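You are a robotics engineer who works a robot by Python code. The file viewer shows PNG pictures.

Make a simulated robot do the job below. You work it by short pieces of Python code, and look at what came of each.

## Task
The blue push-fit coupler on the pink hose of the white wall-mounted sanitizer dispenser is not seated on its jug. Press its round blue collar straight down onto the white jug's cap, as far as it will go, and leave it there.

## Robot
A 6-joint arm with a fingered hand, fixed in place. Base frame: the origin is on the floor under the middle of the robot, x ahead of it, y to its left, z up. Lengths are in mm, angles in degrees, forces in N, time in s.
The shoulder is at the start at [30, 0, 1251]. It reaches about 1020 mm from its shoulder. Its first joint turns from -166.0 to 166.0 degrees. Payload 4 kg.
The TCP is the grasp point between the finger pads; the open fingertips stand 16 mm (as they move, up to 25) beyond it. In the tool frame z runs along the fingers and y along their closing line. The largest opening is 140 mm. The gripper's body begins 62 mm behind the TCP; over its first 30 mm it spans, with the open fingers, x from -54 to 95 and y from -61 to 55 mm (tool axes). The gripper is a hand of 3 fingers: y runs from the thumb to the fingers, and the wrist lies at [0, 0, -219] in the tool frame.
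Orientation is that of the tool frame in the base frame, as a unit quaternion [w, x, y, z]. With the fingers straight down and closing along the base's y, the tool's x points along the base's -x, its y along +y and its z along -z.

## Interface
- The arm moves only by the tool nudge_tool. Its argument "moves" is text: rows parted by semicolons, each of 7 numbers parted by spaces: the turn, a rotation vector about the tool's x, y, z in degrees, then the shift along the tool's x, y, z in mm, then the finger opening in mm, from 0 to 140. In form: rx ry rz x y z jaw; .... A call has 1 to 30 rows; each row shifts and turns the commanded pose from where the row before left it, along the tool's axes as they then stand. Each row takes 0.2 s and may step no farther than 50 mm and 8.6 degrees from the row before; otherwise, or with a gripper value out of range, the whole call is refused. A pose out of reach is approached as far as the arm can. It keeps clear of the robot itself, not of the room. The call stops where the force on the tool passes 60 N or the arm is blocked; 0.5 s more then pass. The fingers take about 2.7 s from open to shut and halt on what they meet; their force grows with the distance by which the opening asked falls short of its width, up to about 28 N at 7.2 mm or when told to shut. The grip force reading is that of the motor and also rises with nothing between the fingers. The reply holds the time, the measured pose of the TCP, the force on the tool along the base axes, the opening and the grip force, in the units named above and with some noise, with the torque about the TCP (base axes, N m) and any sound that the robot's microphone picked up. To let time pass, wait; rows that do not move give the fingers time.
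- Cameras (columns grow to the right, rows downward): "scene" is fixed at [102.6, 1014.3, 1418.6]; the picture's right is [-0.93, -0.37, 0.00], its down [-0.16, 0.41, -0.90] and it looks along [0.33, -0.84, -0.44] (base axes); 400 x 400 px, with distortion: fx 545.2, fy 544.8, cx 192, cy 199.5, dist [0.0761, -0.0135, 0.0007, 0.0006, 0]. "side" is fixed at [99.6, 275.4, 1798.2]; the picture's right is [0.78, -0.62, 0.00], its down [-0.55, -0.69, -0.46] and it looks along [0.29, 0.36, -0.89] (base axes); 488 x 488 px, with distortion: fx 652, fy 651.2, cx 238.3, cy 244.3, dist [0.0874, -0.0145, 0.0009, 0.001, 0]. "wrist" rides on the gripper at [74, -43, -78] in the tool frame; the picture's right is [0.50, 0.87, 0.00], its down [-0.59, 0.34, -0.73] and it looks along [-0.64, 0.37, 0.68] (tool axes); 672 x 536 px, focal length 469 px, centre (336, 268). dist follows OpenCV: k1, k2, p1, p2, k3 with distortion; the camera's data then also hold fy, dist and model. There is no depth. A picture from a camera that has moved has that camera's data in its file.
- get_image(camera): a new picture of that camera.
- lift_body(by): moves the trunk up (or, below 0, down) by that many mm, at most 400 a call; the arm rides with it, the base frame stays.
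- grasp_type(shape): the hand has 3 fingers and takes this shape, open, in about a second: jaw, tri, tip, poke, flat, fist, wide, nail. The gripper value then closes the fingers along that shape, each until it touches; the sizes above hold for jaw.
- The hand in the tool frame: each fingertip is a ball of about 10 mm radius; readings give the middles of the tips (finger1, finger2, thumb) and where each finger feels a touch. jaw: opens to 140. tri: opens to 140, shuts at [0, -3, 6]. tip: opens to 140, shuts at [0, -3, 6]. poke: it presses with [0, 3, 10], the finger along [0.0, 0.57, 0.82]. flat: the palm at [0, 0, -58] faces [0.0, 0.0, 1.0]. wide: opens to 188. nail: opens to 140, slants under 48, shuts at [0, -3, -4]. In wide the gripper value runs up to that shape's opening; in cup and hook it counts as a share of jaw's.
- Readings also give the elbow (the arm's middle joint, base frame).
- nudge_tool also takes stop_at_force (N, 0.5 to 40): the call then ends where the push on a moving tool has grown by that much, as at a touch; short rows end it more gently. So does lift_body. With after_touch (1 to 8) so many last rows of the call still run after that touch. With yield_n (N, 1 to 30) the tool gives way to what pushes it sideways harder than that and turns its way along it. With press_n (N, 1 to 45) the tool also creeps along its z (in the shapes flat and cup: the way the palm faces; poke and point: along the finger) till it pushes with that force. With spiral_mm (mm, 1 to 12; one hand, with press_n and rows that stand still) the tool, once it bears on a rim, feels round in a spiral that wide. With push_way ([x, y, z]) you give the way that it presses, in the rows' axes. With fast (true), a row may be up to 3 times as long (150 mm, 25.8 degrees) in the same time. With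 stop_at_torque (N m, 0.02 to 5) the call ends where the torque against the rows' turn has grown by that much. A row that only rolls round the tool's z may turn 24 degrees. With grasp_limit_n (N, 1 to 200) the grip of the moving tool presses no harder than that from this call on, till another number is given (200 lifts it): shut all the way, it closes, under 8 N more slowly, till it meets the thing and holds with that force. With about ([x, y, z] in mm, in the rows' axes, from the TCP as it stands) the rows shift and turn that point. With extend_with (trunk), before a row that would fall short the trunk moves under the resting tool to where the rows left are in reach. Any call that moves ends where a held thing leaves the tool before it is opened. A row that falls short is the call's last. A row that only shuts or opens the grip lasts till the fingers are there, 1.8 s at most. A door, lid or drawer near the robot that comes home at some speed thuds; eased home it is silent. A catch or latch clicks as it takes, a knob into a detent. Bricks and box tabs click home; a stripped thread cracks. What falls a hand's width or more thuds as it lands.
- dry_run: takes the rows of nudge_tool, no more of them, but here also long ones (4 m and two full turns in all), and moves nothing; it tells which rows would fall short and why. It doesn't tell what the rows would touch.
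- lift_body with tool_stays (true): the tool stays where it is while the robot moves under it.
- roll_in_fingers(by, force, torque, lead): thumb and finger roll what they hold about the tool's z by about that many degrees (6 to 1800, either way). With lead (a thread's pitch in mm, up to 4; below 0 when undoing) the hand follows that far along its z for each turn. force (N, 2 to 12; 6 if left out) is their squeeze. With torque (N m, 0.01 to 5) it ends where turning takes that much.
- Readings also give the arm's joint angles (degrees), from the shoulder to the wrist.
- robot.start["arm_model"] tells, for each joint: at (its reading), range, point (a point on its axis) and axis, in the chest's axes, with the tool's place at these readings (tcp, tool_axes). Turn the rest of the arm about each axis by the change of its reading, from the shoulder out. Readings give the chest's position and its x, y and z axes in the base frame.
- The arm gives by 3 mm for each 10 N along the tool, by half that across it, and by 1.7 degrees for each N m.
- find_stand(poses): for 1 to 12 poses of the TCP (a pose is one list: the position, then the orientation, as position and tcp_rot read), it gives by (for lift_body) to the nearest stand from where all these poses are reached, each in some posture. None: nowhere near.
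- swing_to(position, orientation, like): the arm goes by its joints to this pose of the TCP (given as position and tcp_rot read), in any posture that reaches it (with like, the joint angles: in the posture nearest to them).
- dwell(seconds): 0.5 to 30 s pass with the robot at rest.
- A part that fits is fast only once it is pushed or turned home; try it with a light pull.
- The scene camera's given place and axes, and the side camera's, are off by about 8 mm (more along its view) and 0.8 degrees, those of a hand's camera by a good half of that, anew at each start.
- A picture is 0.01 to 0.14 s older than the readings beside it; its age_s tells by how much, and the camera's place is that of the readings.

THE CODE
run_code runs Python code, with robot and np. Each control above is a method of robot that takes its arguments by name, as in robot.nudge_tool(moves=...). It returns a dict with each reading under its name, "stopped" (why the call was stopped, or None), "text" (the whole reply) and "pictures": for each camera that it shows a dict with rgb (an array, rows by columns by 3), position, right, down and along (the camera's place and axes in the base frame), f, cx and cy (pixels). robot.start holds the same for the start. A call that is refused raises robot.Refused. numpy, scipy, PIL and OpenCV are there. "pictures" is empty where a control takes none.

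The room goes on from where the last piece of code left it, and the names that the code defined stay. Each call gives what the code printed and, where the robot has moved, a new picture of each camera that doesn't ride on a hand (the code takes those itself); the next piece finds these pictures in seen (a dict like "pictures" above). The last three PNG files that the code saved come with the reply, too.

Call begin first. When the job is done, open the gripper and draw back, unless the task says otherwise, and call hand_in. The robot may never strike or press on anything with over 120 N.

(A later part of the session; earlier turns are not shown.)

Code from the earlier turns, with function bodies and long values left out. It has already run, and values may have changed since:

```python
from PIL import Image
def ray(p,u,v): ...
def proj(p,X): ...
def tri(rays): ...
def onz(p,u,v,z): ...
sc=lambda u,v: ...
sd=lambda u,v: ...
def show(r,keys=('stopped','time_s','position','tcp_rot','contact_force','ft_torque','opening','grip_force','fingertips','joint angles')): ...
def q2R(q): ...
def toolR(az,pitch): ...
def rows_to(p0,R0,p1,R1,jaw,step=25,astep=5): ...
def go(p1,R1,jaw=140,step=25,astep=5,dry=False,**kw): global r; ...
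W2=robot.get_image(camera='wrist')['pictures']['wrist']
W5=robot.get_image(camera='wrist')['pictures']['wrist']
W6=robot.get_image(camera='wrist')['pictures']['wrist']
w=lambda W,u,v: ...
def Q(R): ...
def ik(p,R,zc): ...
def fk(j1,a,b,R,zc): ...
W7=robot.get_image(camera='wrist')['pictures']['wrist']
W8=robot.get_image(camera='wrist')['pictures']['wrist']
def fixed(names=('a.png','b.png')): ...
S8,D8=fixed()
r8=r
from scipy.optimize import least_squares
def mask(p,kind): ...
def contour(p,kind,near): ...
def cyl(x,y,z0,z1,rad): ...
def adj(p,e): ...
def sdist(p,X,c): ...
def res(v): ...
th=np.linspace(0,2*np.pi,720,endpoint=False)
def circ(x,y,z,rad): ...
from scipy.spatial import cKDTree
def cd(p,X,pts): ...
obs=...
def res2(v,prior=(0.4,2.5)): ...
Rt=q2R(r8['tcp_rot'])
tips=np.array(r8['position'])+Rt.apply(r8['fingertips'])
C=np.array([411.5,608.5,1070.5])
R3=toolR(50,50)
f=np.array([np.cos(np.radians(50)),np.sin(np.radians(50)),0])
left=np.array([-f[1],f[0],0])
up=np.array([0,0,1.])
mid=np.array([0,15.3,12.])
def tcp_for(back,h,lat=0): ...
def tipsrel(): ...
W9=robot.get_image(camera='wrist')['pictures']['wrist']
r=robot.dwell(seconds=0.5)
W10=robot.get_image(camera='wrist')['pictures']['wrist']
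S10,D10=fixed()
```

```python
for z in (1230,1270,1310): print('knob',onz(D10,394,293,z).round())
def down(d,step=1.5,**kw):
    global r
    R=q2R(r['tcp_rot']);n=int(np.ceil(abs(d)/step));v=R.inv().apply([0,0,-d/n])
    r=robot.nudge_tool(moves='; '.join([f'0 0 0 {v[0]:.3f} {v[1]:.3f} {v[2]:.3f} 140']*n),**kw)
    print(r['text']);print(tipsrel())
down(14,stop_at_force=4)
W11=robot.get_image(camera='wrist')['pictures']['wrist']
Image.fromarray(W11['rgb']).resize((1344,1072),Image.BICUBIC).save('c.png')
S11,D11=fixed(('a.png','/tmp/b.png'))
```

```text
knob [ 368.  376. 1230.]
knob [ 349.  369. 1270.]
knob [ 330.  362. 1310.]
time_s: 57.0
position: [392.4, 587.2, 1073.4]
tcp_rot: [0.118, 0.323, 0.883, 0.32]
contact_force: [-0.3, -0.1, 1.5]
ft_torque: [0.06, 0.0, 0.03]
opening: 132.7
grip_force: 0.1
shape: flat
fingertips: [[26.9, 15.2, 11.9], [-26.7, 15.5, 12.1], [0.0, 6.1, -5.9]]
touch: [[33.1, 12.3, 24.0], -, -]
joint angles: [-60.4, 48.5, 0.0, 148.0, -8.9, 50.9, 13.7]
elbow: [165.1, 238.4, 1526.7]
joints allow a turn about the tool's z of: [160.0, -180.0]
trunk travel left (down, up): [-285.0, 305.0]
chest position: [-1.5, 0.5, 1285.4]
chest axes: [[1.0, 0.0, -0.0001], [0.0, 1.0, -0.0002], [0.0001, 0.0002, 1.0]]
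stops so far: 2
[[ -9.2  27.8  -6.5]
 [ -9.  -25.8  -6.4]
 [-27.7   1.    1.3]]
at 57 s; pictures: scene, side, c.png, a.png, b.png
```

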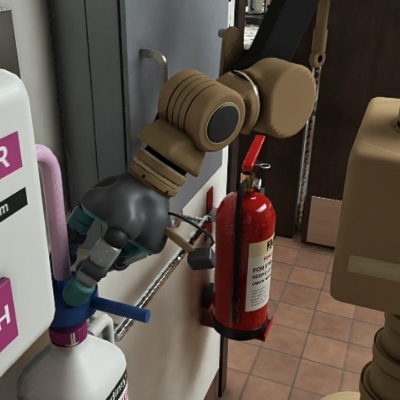

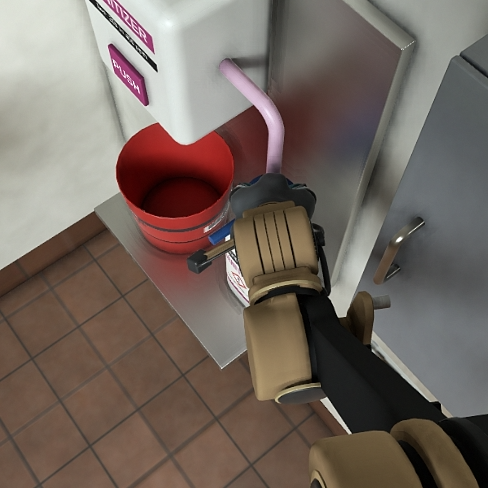

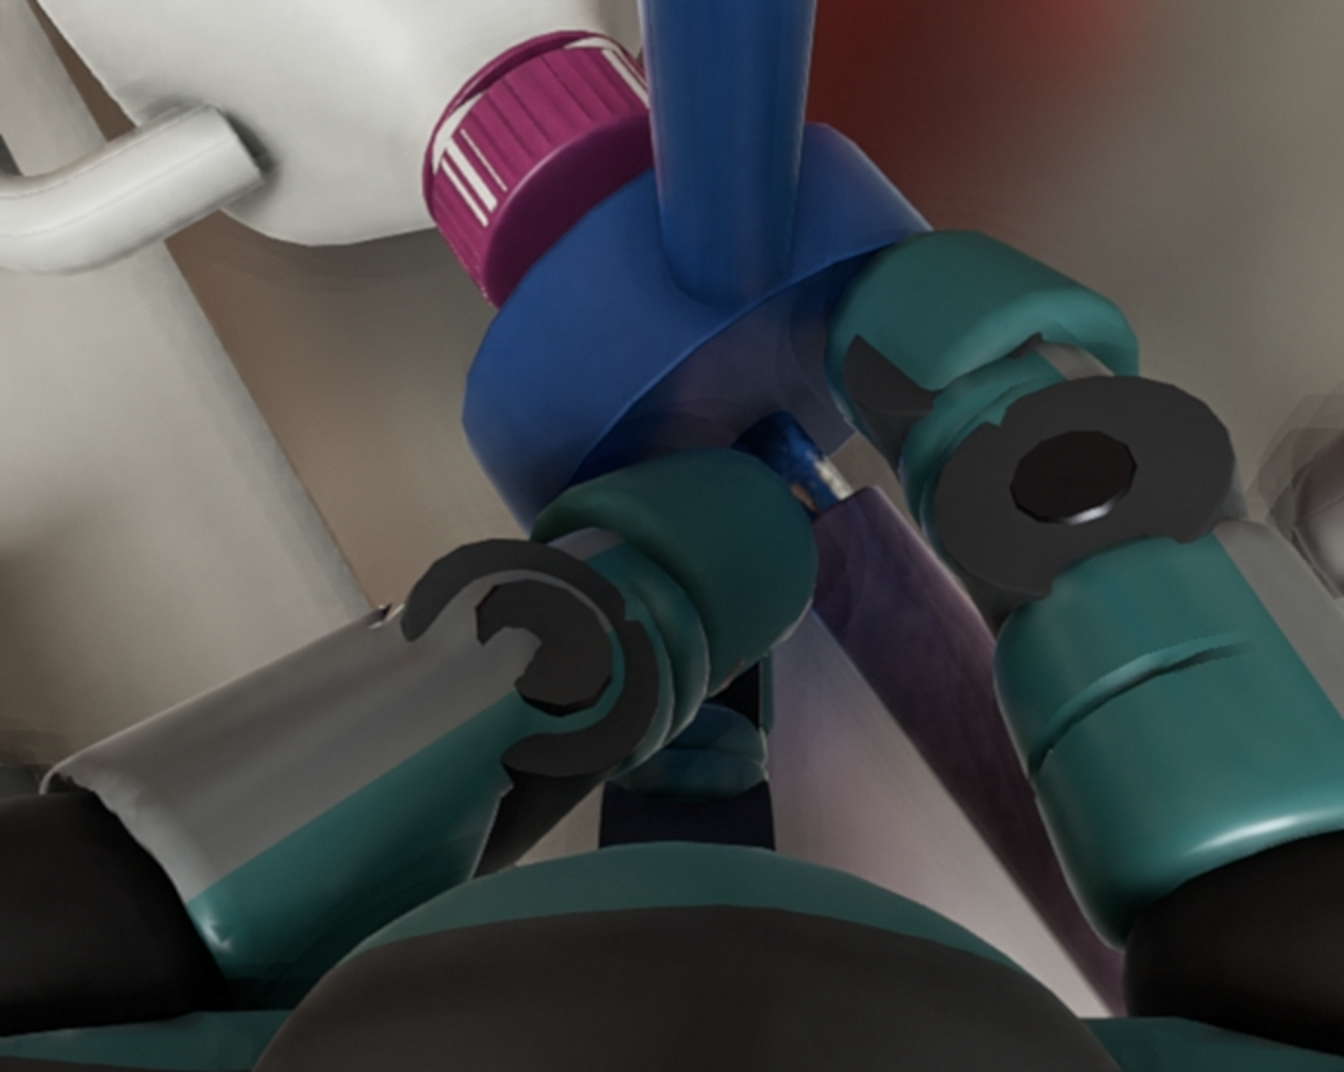

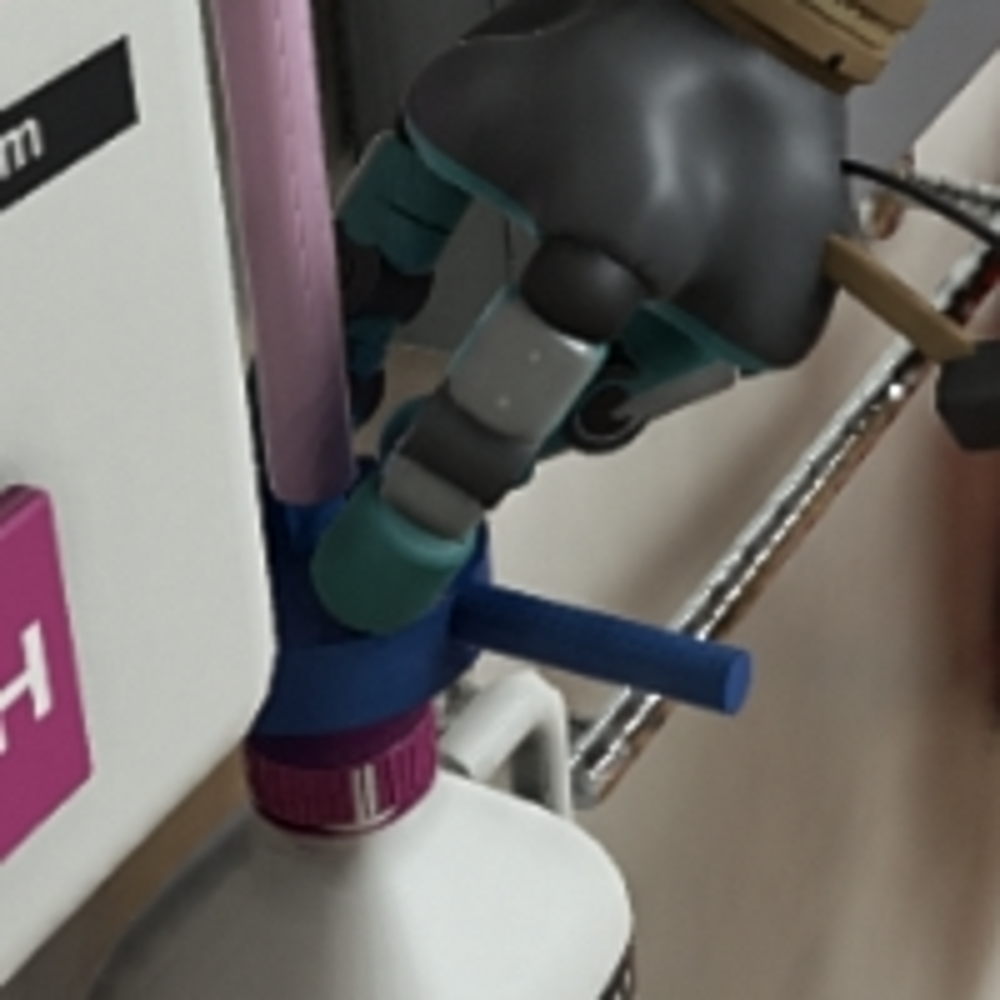

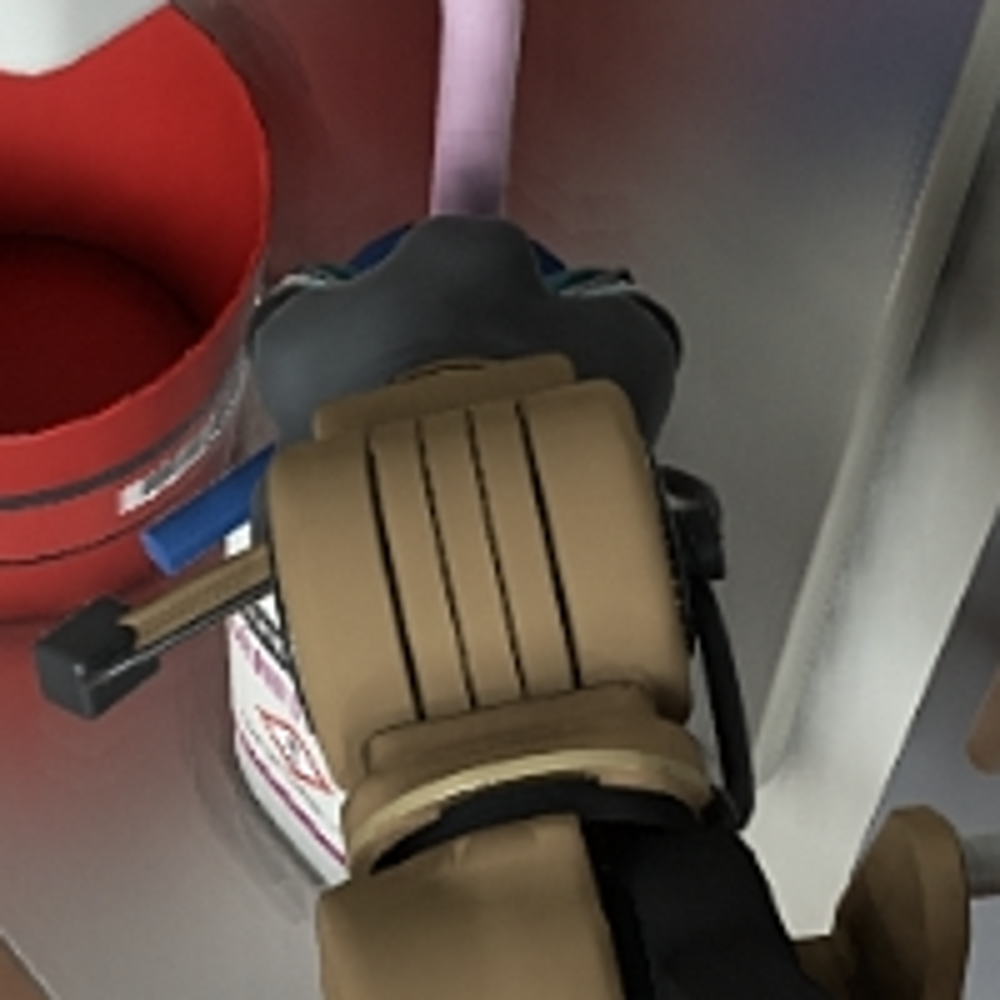

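```python
go(np.array(r['position'])+1.5*f-1.2*left-2*up,q2R(r['tcp_rot']),step=1,stop_at_force=5)
down(27,step=1.5,stop_at_force=8)
W12=robot.get_image(camera='wrist')['pictures']['wrist']
Image.fromarray(W12['rgb']).resize((1344,1072),Image.BICUBIC).save('c.png')
S12,D12=fixed(('a.png','b.png'))
```

```text
{'stopped': None, 'time_s': 57.8, 'position': [393.6, 587.5, 1073.4], 'tcp_rot': [0.119, 0.322, 0.883, 0.32], 'contact_force': [-0.2, -0.9, 2.2], 'ft_torque': [-0.03, -0.07, -0.04], 'opening': 0.0, 'grip_force': 0.0, 'fingertips': [[25.7, 15.4, 12.8], [-26.7, 15.5, 12.1], [0.0, 6.1, -5.9]], 'joint angles': [-60.4, 48.7, 0.0, 148.0, -9.0, 50.9, 13.7]}
time_s: 61.7
position: [395.0, 586.8, 1046.0]
tcp_rot: [0.119, 0.322, 0.883, 0.32]
contact_force: [-0.3, -0.9, 1.8]
ft_torque: [-0.02, -0.05, 0.0]
opening: 0.0
grip_force: 0.0
shape: flat
fingertips: [[25.1, 14.2, 12.1], [-26.9, 15.8, 12.6], [0.0, 6.1, -5.9]]
touch: [-, [-34.5, 12.2, 24.2], -]
joint angles: [-60.4, 52.4, 0.0, 151.0, -9.1, 50.9, 13.8]
elbow: [168.7, 252.9, 1509.7]
joints allow a turn about the tool's z of: [160.0, -180.0]
trunk travel left (down, up): [-285.0, 305.0]
chest position: [-1.5, 0.5, 1285.4]
chest axes: [[1.0, 0.0, -0.0001], [0.0, 1.0, -0.0002], [0.0001, 0.0002, 1.0]]
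stops so far: 2
[[ -8.5  23.7 -34.8]
 [ -7.1 -28.3 -33.9]
 [-26.3  -1.3 -26.1]]
at 62 s; pictures: scene, side, c.png, a.png, b.png
```

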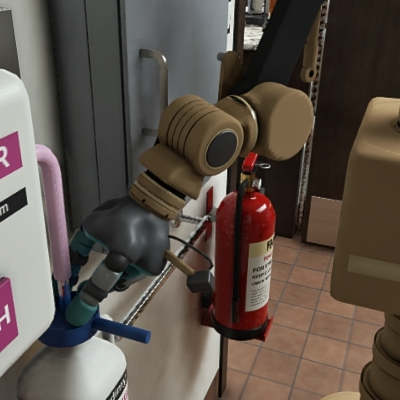

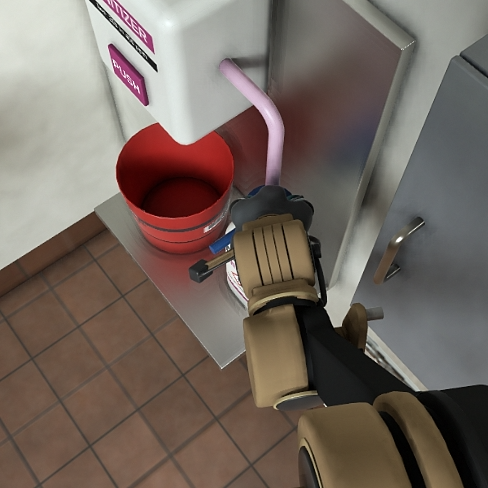

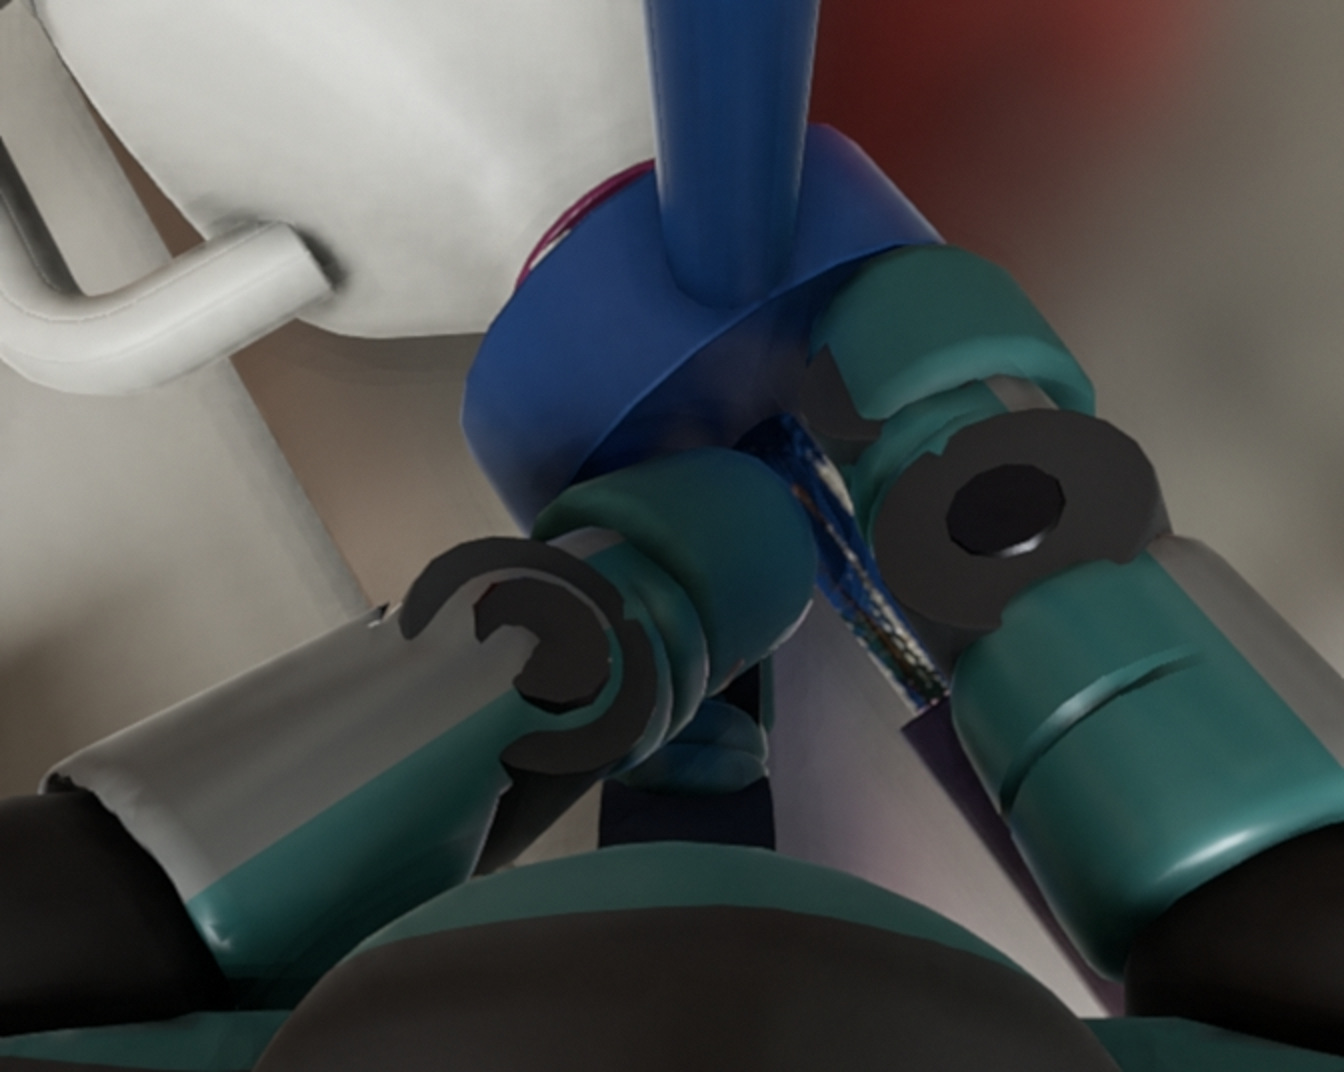

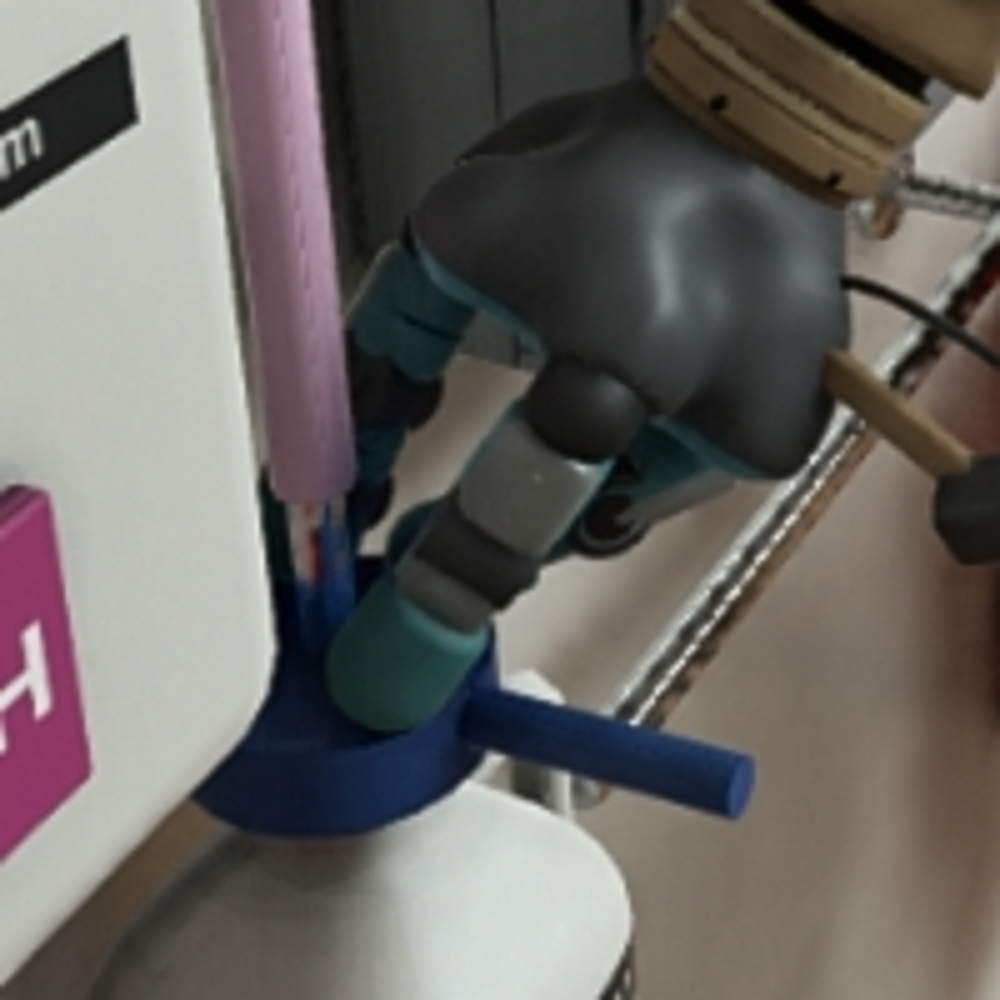

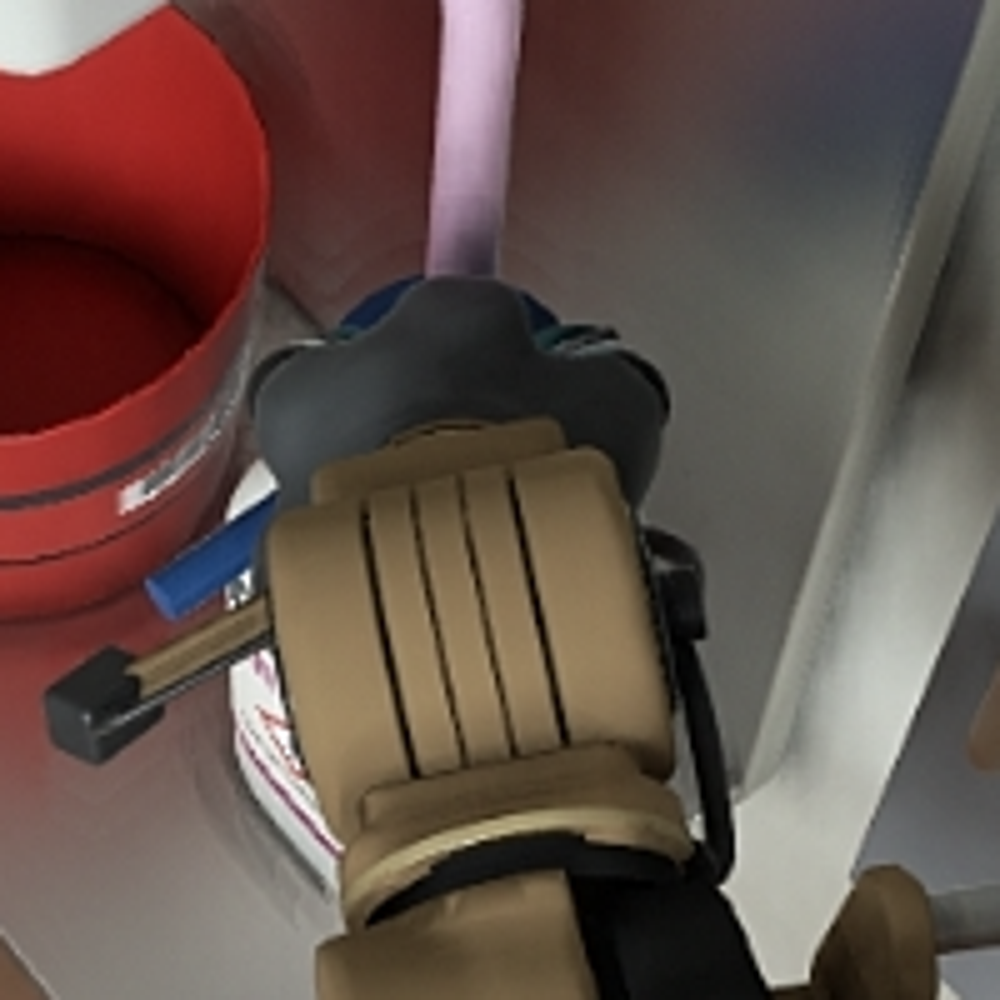

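```python
down(15,step=1.0,stop_at_force=8)
W13=robot.get_image(camera='wrist')['pictures']['wrist']
Image.fromarray(W13['rgb']).resize((1344,1072),Image.BICUBIC).save('c.png')
S13,D13=fixed(('a.png','b.png'))
```

```text
time_s: 64.2
position: [393.6, 586.1, 1040.4]
tcp_rot: [0.119, 0.321, 0.884, 0.319]
contact_force: [-0.7, 0.9, 2.5]
ft_torque: [-0.01, -0.09, 0.05]
opening: 0.0
grip_force: 0.0
shape: flat
fingertips: [[25.1, 14.2, 12.1], [-26.9, 15.8, 12.6], [0.0, 6.1, -5.9]]
touch: [[25.4, 7.8, 19.8], [-33.8, 12.8, 24.4], -]
joint angles: [-60.3, 53.2, 0.0, 151.6, -9.0, 51.0, 13.4]
elbow: [171.9, 254.2, 1506.2]
joints allow a turn about the tool's z of: [160.0, -180.0]
trunk travel left (down, up): [-285.0, 305.0]
chest position: [-1.6, 0.4, 1285.4]
chest axes: [[1.0, -0.0001, 0.0], [0.0001, 1.0, -0.0002], [0.0, 0.0002, 1.0]]
stops so far: 2
stopped in row 10: the force on the tool changed by as much as was asked; the commanded pose now lies on the row's line, as far along as the tool got
[[-10.   24.4 -40.4]
 [ -8.5 -27.6 -39.5]
 [-27.8  -0.6 -31.7]]
at 64 s; pictures: scene, side, c.png, a.png, b.png
```

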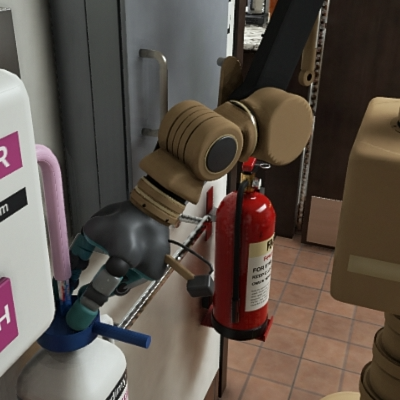

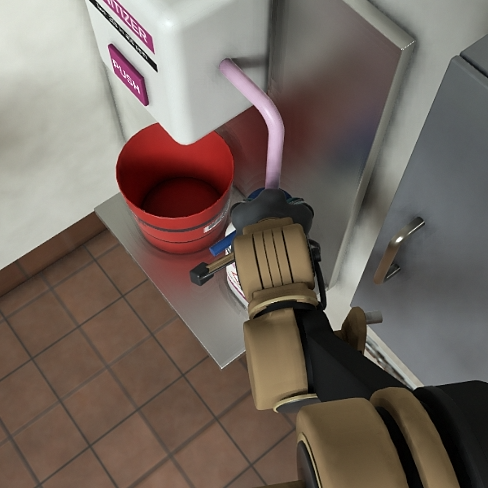

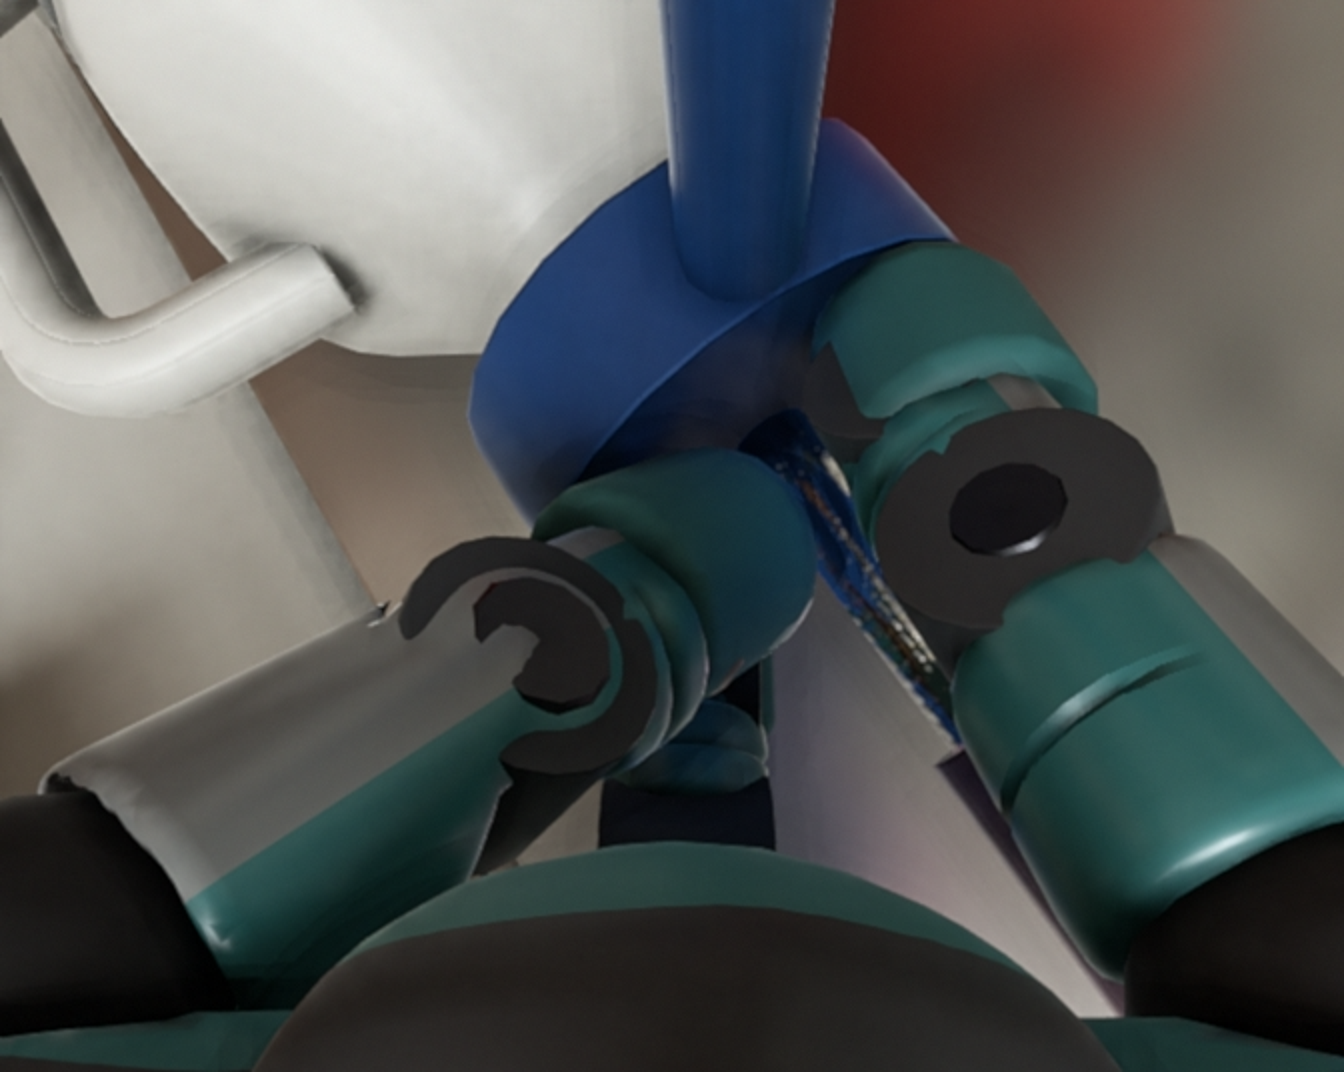

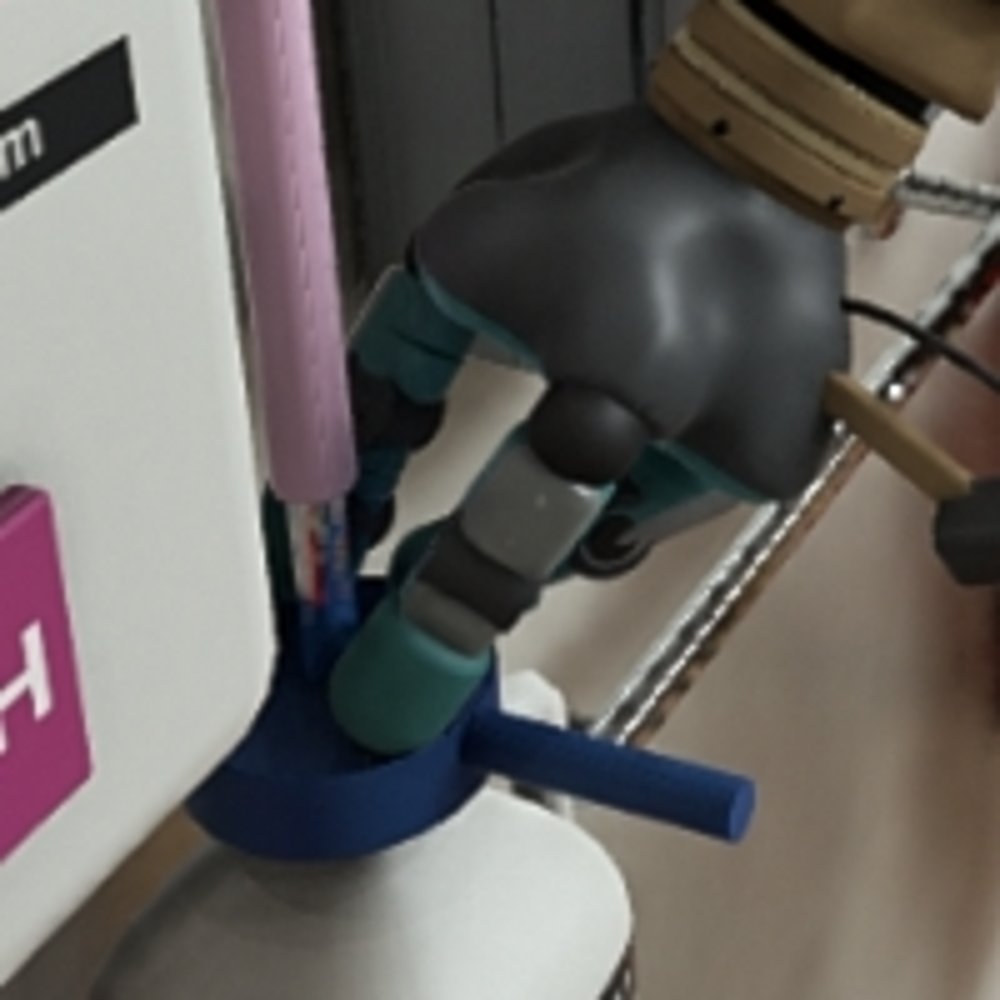

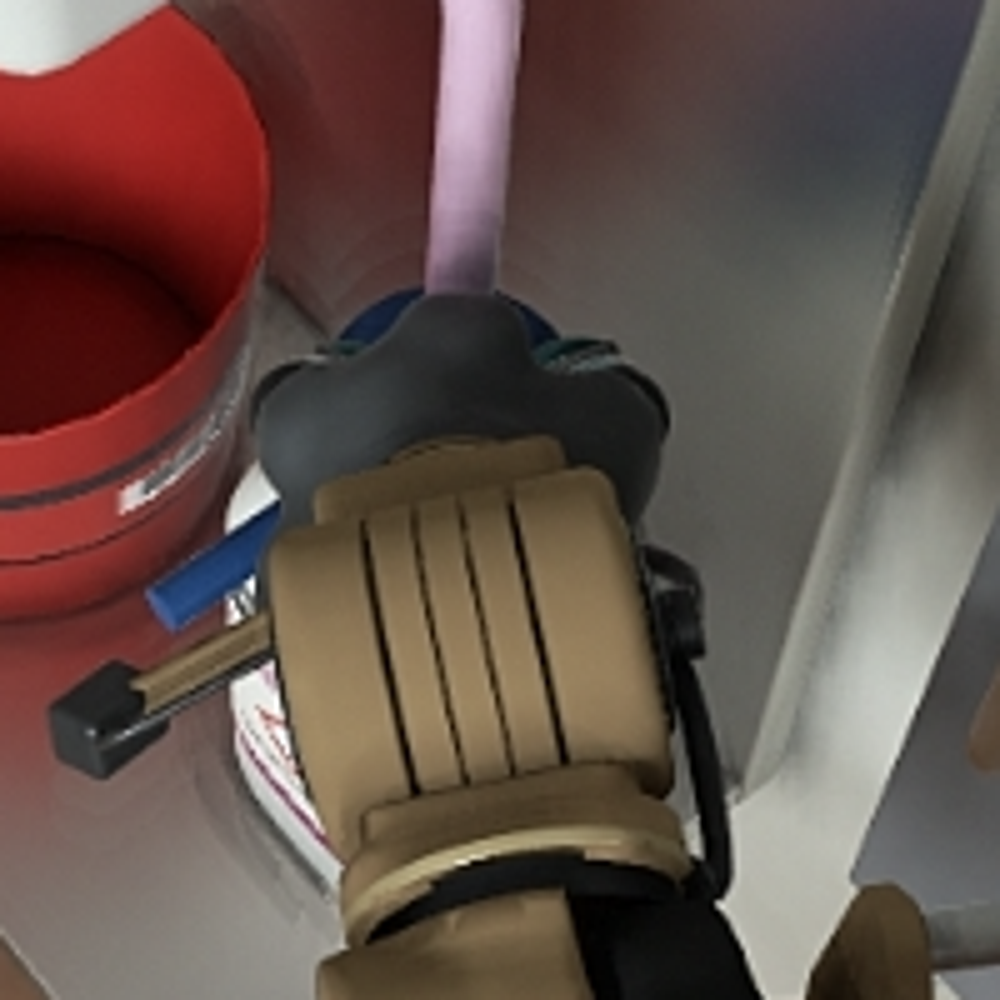

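```python
def lever(S):
    a=S['rgb'].astype(float)[290:360,122:156]
    wgt=np.clip((a[...,2]-a[...,0]-15)/30,0,1)
    yy,xx=np.mgrid[290:360,122:156]
    return round((wgt*xx).sum()/wgt.sum(),2),round((wgt*yy).sum()/wgt.sum(),2)
print([lever(S) for S in (S10,S11,S12,S13)])
for i in range(6):
    R=q2R(r['tcp_rot']);vv=R.inv().apply([0,0,-0.75])
    r=robot.nudge_tool(moves='; '.join([f'0 0 0 {vv[0]:.3f} {vv[1]:.3f} {vv[2]:.3f} 140']*2+['0 0 0 0 0 0 140']*3),stop_at_force=20)
    S=robot.get_image(camera='scene')['pictures']['scene']
    print(r['position'],r['contact_force'],r['ft_torque'],r['fingertips'],r.get('touch'),r['stopped'],lever(S),[l for l in r['text'].split('\n') if 'sound' in l or 'click' in l])
    if r['contact_force'][2]>22 or r['stopped']: break
W14=robot.get_image(camera='wrist')['pictures']['wrist']
Image.fromarray(W14['rgb']).resize((1344,1072),Image.BICUBIC).save('c.png')
S14,D14=fixed(('a.png','b.png'))
```

```text
[(np.float64(135.88), np.float64(306.73)), (np.float64(136.01), np.float64(311.84)), (np.float64(135.96), np.float64(332.37)), (np.float64(136.1), np.float64(337.1))]
[393.0, 584.4, 1040.3] [-1.1, 1.3, 7.3] [0.08, -0.17, 0.08] [[28.5, 16.2, 13.1], [-28.6, 16.0, 12.8], [0.0, 6.1, -5.9]] [[35.2, 13.1, 24.3], [-34.3, 13.6, 23.2], None] None (np.float64(136.18), np.float64(337.1)) []
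[393.0, 584.5, 1040.2] [-2.5, -0.3, 9.1] [0.13, -0.22, 0.01] [[28.5, 16.4, 13.0], [-28.6, 16.0, 12.8], [0.0, 6.1, -5.9]] [[34.9, 13.7, 23.6], [-35.2, 13.4, 23.9], None] None (np.float64(136.14), np.float64(337.13)) []
[393.9, 585.1, 1039.2] [-0.8, -0.2, 14.8] [0.33, -0.21, 0.02] [[27.2, 16.6, 13.1], [-28.4, 15.8, 12.8], [0.0, 6.1, -5.9]] [[33.6, 12.6, 23.4], [-34.1, 12.9, 24.0], None] None (np.float64(136.16), np.float64(337.11)) []
[394.0, 585.3, 1039.3] [-0.5, 0.0, 17.5] [0.33, -0.24, -0.1] [[26.3, 16.0, 11.7], [-26.9, 14.2, 12.6], [0.0, 6.1, -5.9]] [[32.7, 12.2, 24.5], [-33.3, 12.5, 24.2], None] None (np.float64(136.14), np.float64(337.11)) []
[394.0, 585.0, 1039.1] [0.5, 4.3, 23.5] [0.48, -0.41, -0.01] [[27.2, 14.7, 12.0], [-27.5, 15.8, 11.3], [0.0, 6.1, -5.9]] [[32.3, 12.5, 24.4], [-32.9, 12.1, 24.2], None] None (np.float64(136.12), np.float64(337.12)) []
at 71 s; pictures: scene, side, c.png, a.png, b.png
```

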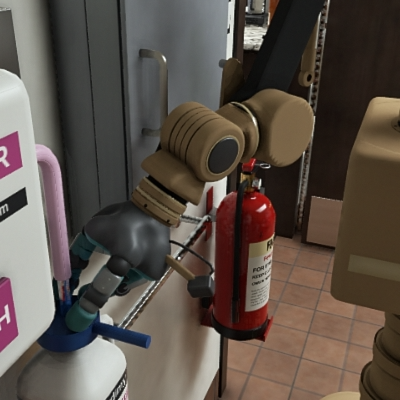

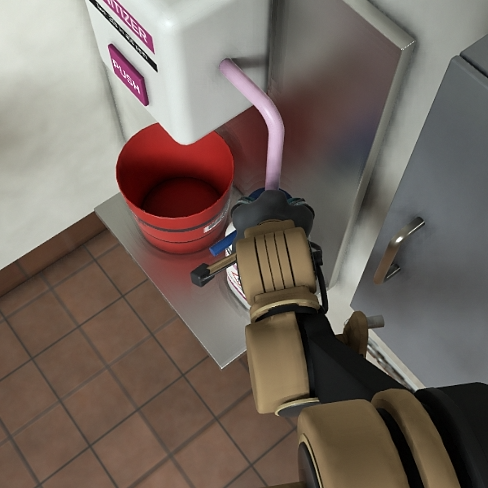

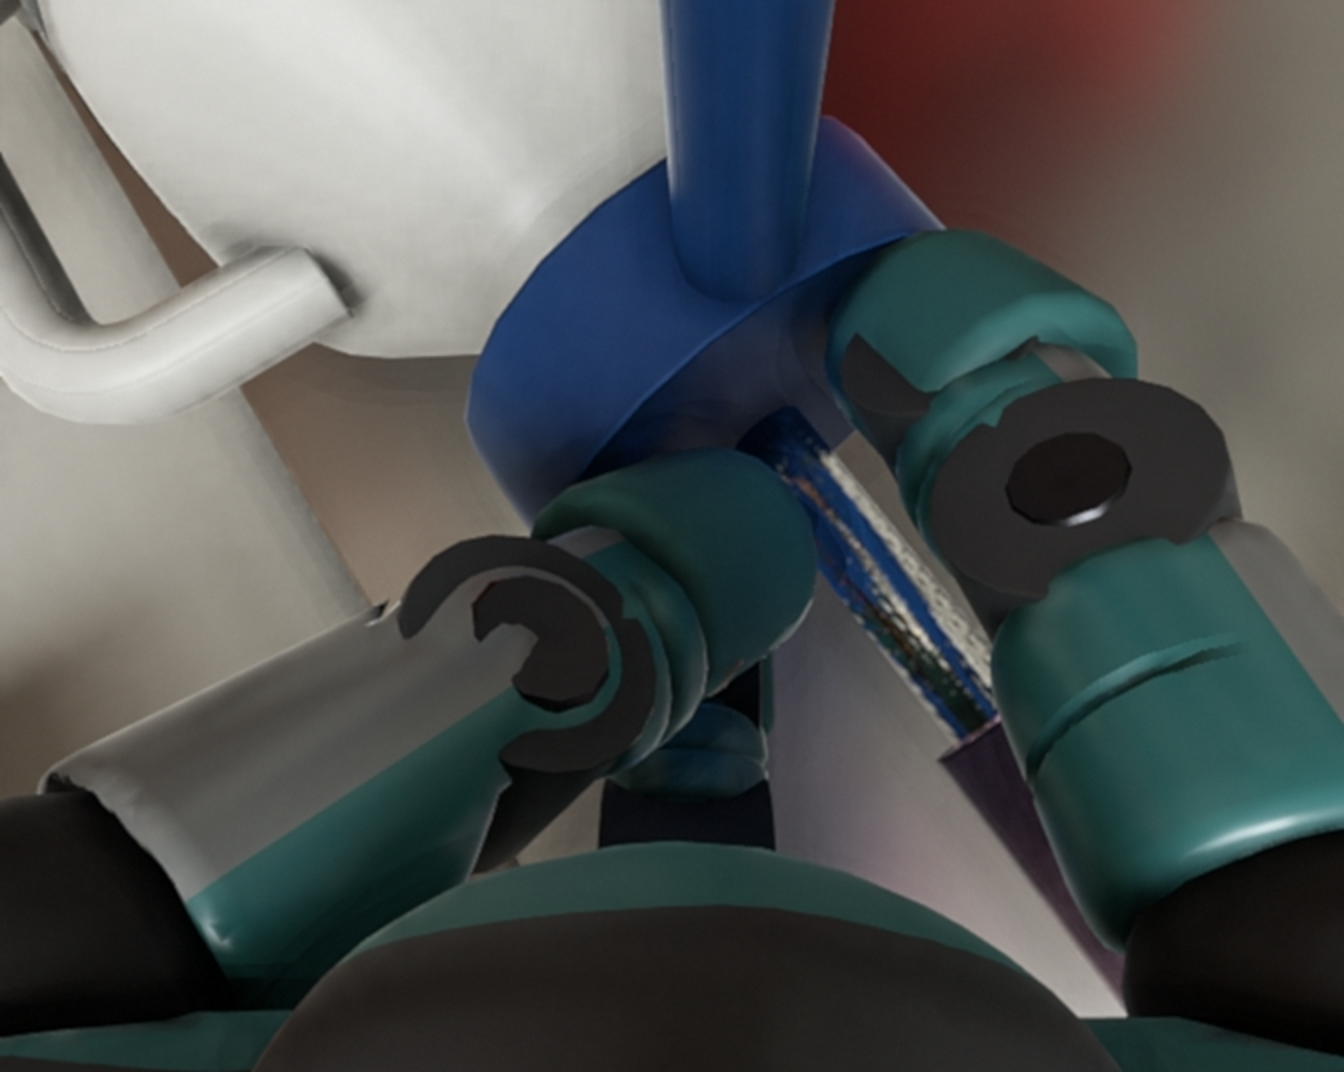

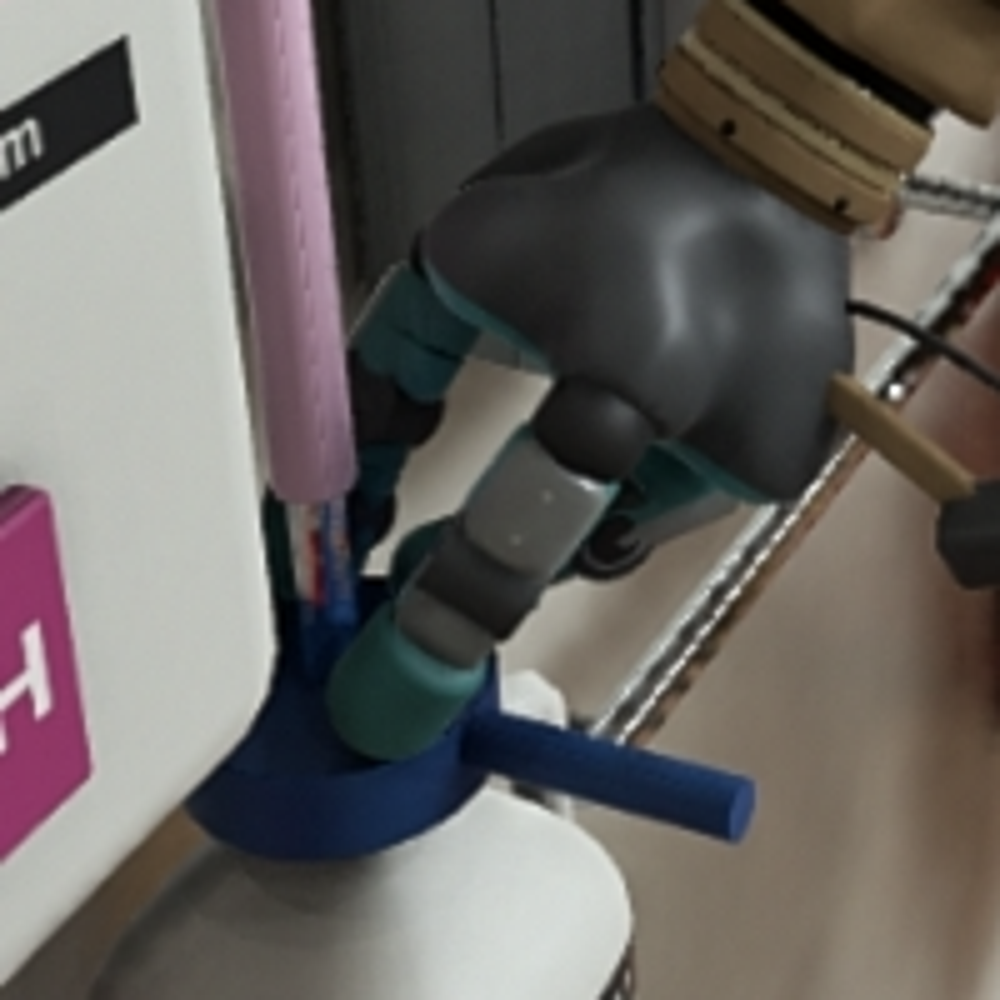

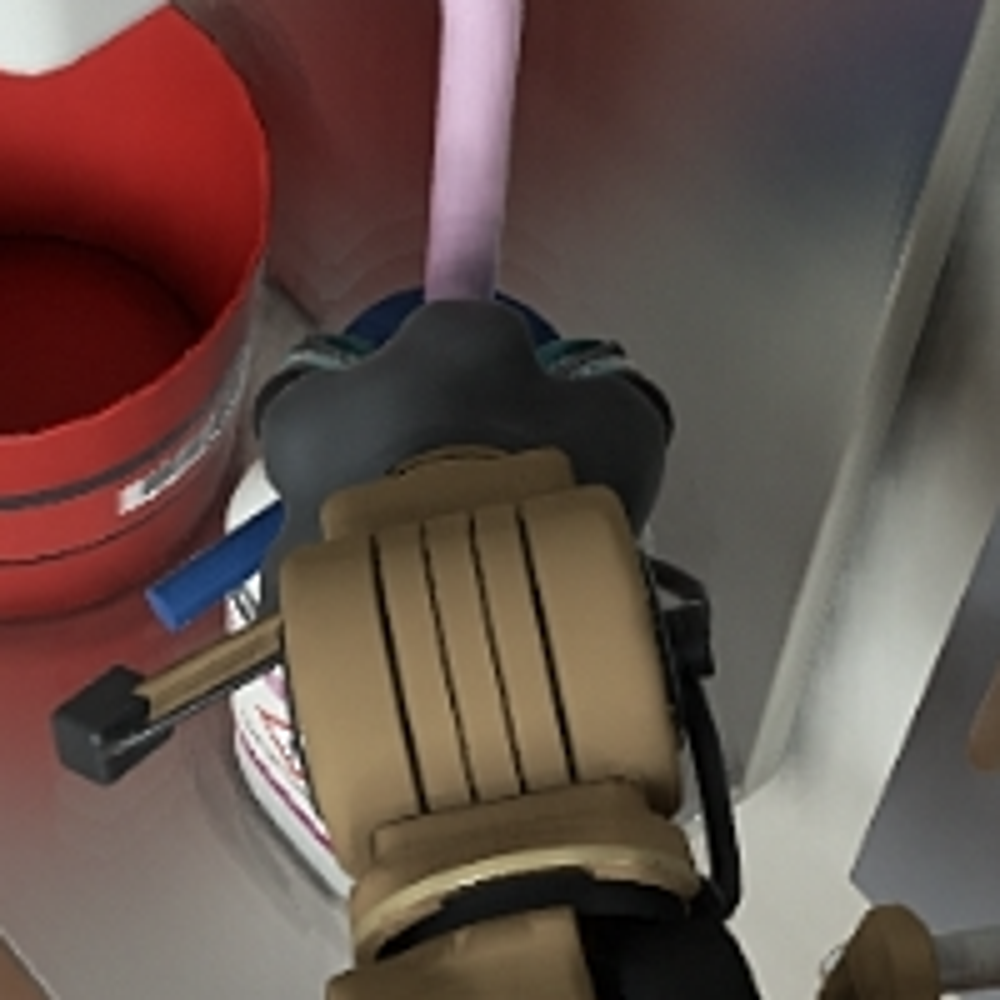

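```python
for i in range(3):
    R=q2R(r['tcp_rot']);vv=R.inv().apply([0,0,-0.75])
    r=robot.nudge_tool(moves='; '.join([f'0 0 0 {vv[0]:.3f} {vv[1]:.3f} {vv[2]:.3f} 140']*2+['0 0 0 0 0 0 140']*3),stop_at_force=15)
    S=robot.get_image(camera='scene')['pictures']['scene']
    print(r['position'],r['contact_force'],r.get('touch'),r['stopped'],lever(S))
    if r['contact_force'][2]>31 or r['stopped']: break
down(-28,step=2)
r=robot.dwell(seconds=2);show(r)
S15,D15=fixed(('a.png','b.png'));print(lever(S15))
```

```text
[393.8, 585.1, 1038.9] [3.7, 3.6, 30.6] [[32.5, 12.7, 24.5], [-32.7, 11.9, 23.8], None] None (np.float64(136.19), np.float64(337.15))
[393.5, 583.9, 1039.1] [5.3, 2.0, 30.9] [[34.1, 12.8, 23.9], [-30.7, 11.4, 20.7], None] None (np.float64(136.15), np.float64(337.12))
[393.4, 582.7, 1039.4] [2.8, 1.5, 34.8] [[34.2, 13.0, 23.6], [-35.0, 12.7, 23.0], None] None (np.float64(136.15), np.float64(337.17))
time_s: 78.4
position: [396.1, 586.4, 1055.1]
tcp_rot: [0.116, 0.322, 0.885, 0.317]
contact_force: [0.3, 0.8, 0.0]
ft_torque: [0.01, -0.02, 0.02]
opening: 0.0
grip_force: 0.0
shape: flat
fingertips: [[27.7, 15.9, 13.1], [-27.4, 16.5, 12.7], [0.0, 6.1, -5.9]]
joint angles: [-60.2, 51.2, 0.0, 149.7, -8.5, 51.2, 13.1]
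elbow: [173.5, 243.1, 1514.9]
joints allow a turn about the tool's z of: [160.0, -180.0]
trunk travel left (down, up): [-285.0, 305.0]
chest position: [0.3, -0.6, 1284.3]
chest axes: [[1.0, 0.0, -0.0002], [0.0, 1.0, -0.0003], [0.0002, 0.0003, 1.0]]
stops so far: 2
[[ -6.2  25.3 -25.4]
 [ -6.  -29.8 -24.7]
 [-25.9  -2.4 -17. ]]
{'stopped': None, 'time_s': 80.4, 'position': [396.1, 586.4, 1054.9], 'tcp_rot': [0.116, 0.322, 0.885, 0.317], 'contact_force': [0.1, 1.0, 0.4], 'ft_torque': [0.03, 0.02, 0.05], 'opening': 0.0, 'grip_force': 0.1, 'fingertips': [[27.7, 15.9, 13.1], [-26.0, 14.1, 13.3], [0.0, 6.1, -5.9]], 'joint angles': [-60.2, 51.2, 0.0, 149.7, -8.5, 51.2, 13.1]}
(np.float64(136.06), np.float64(336.96))
at 80 s; pictures: scene, side, a.png, b.png
```

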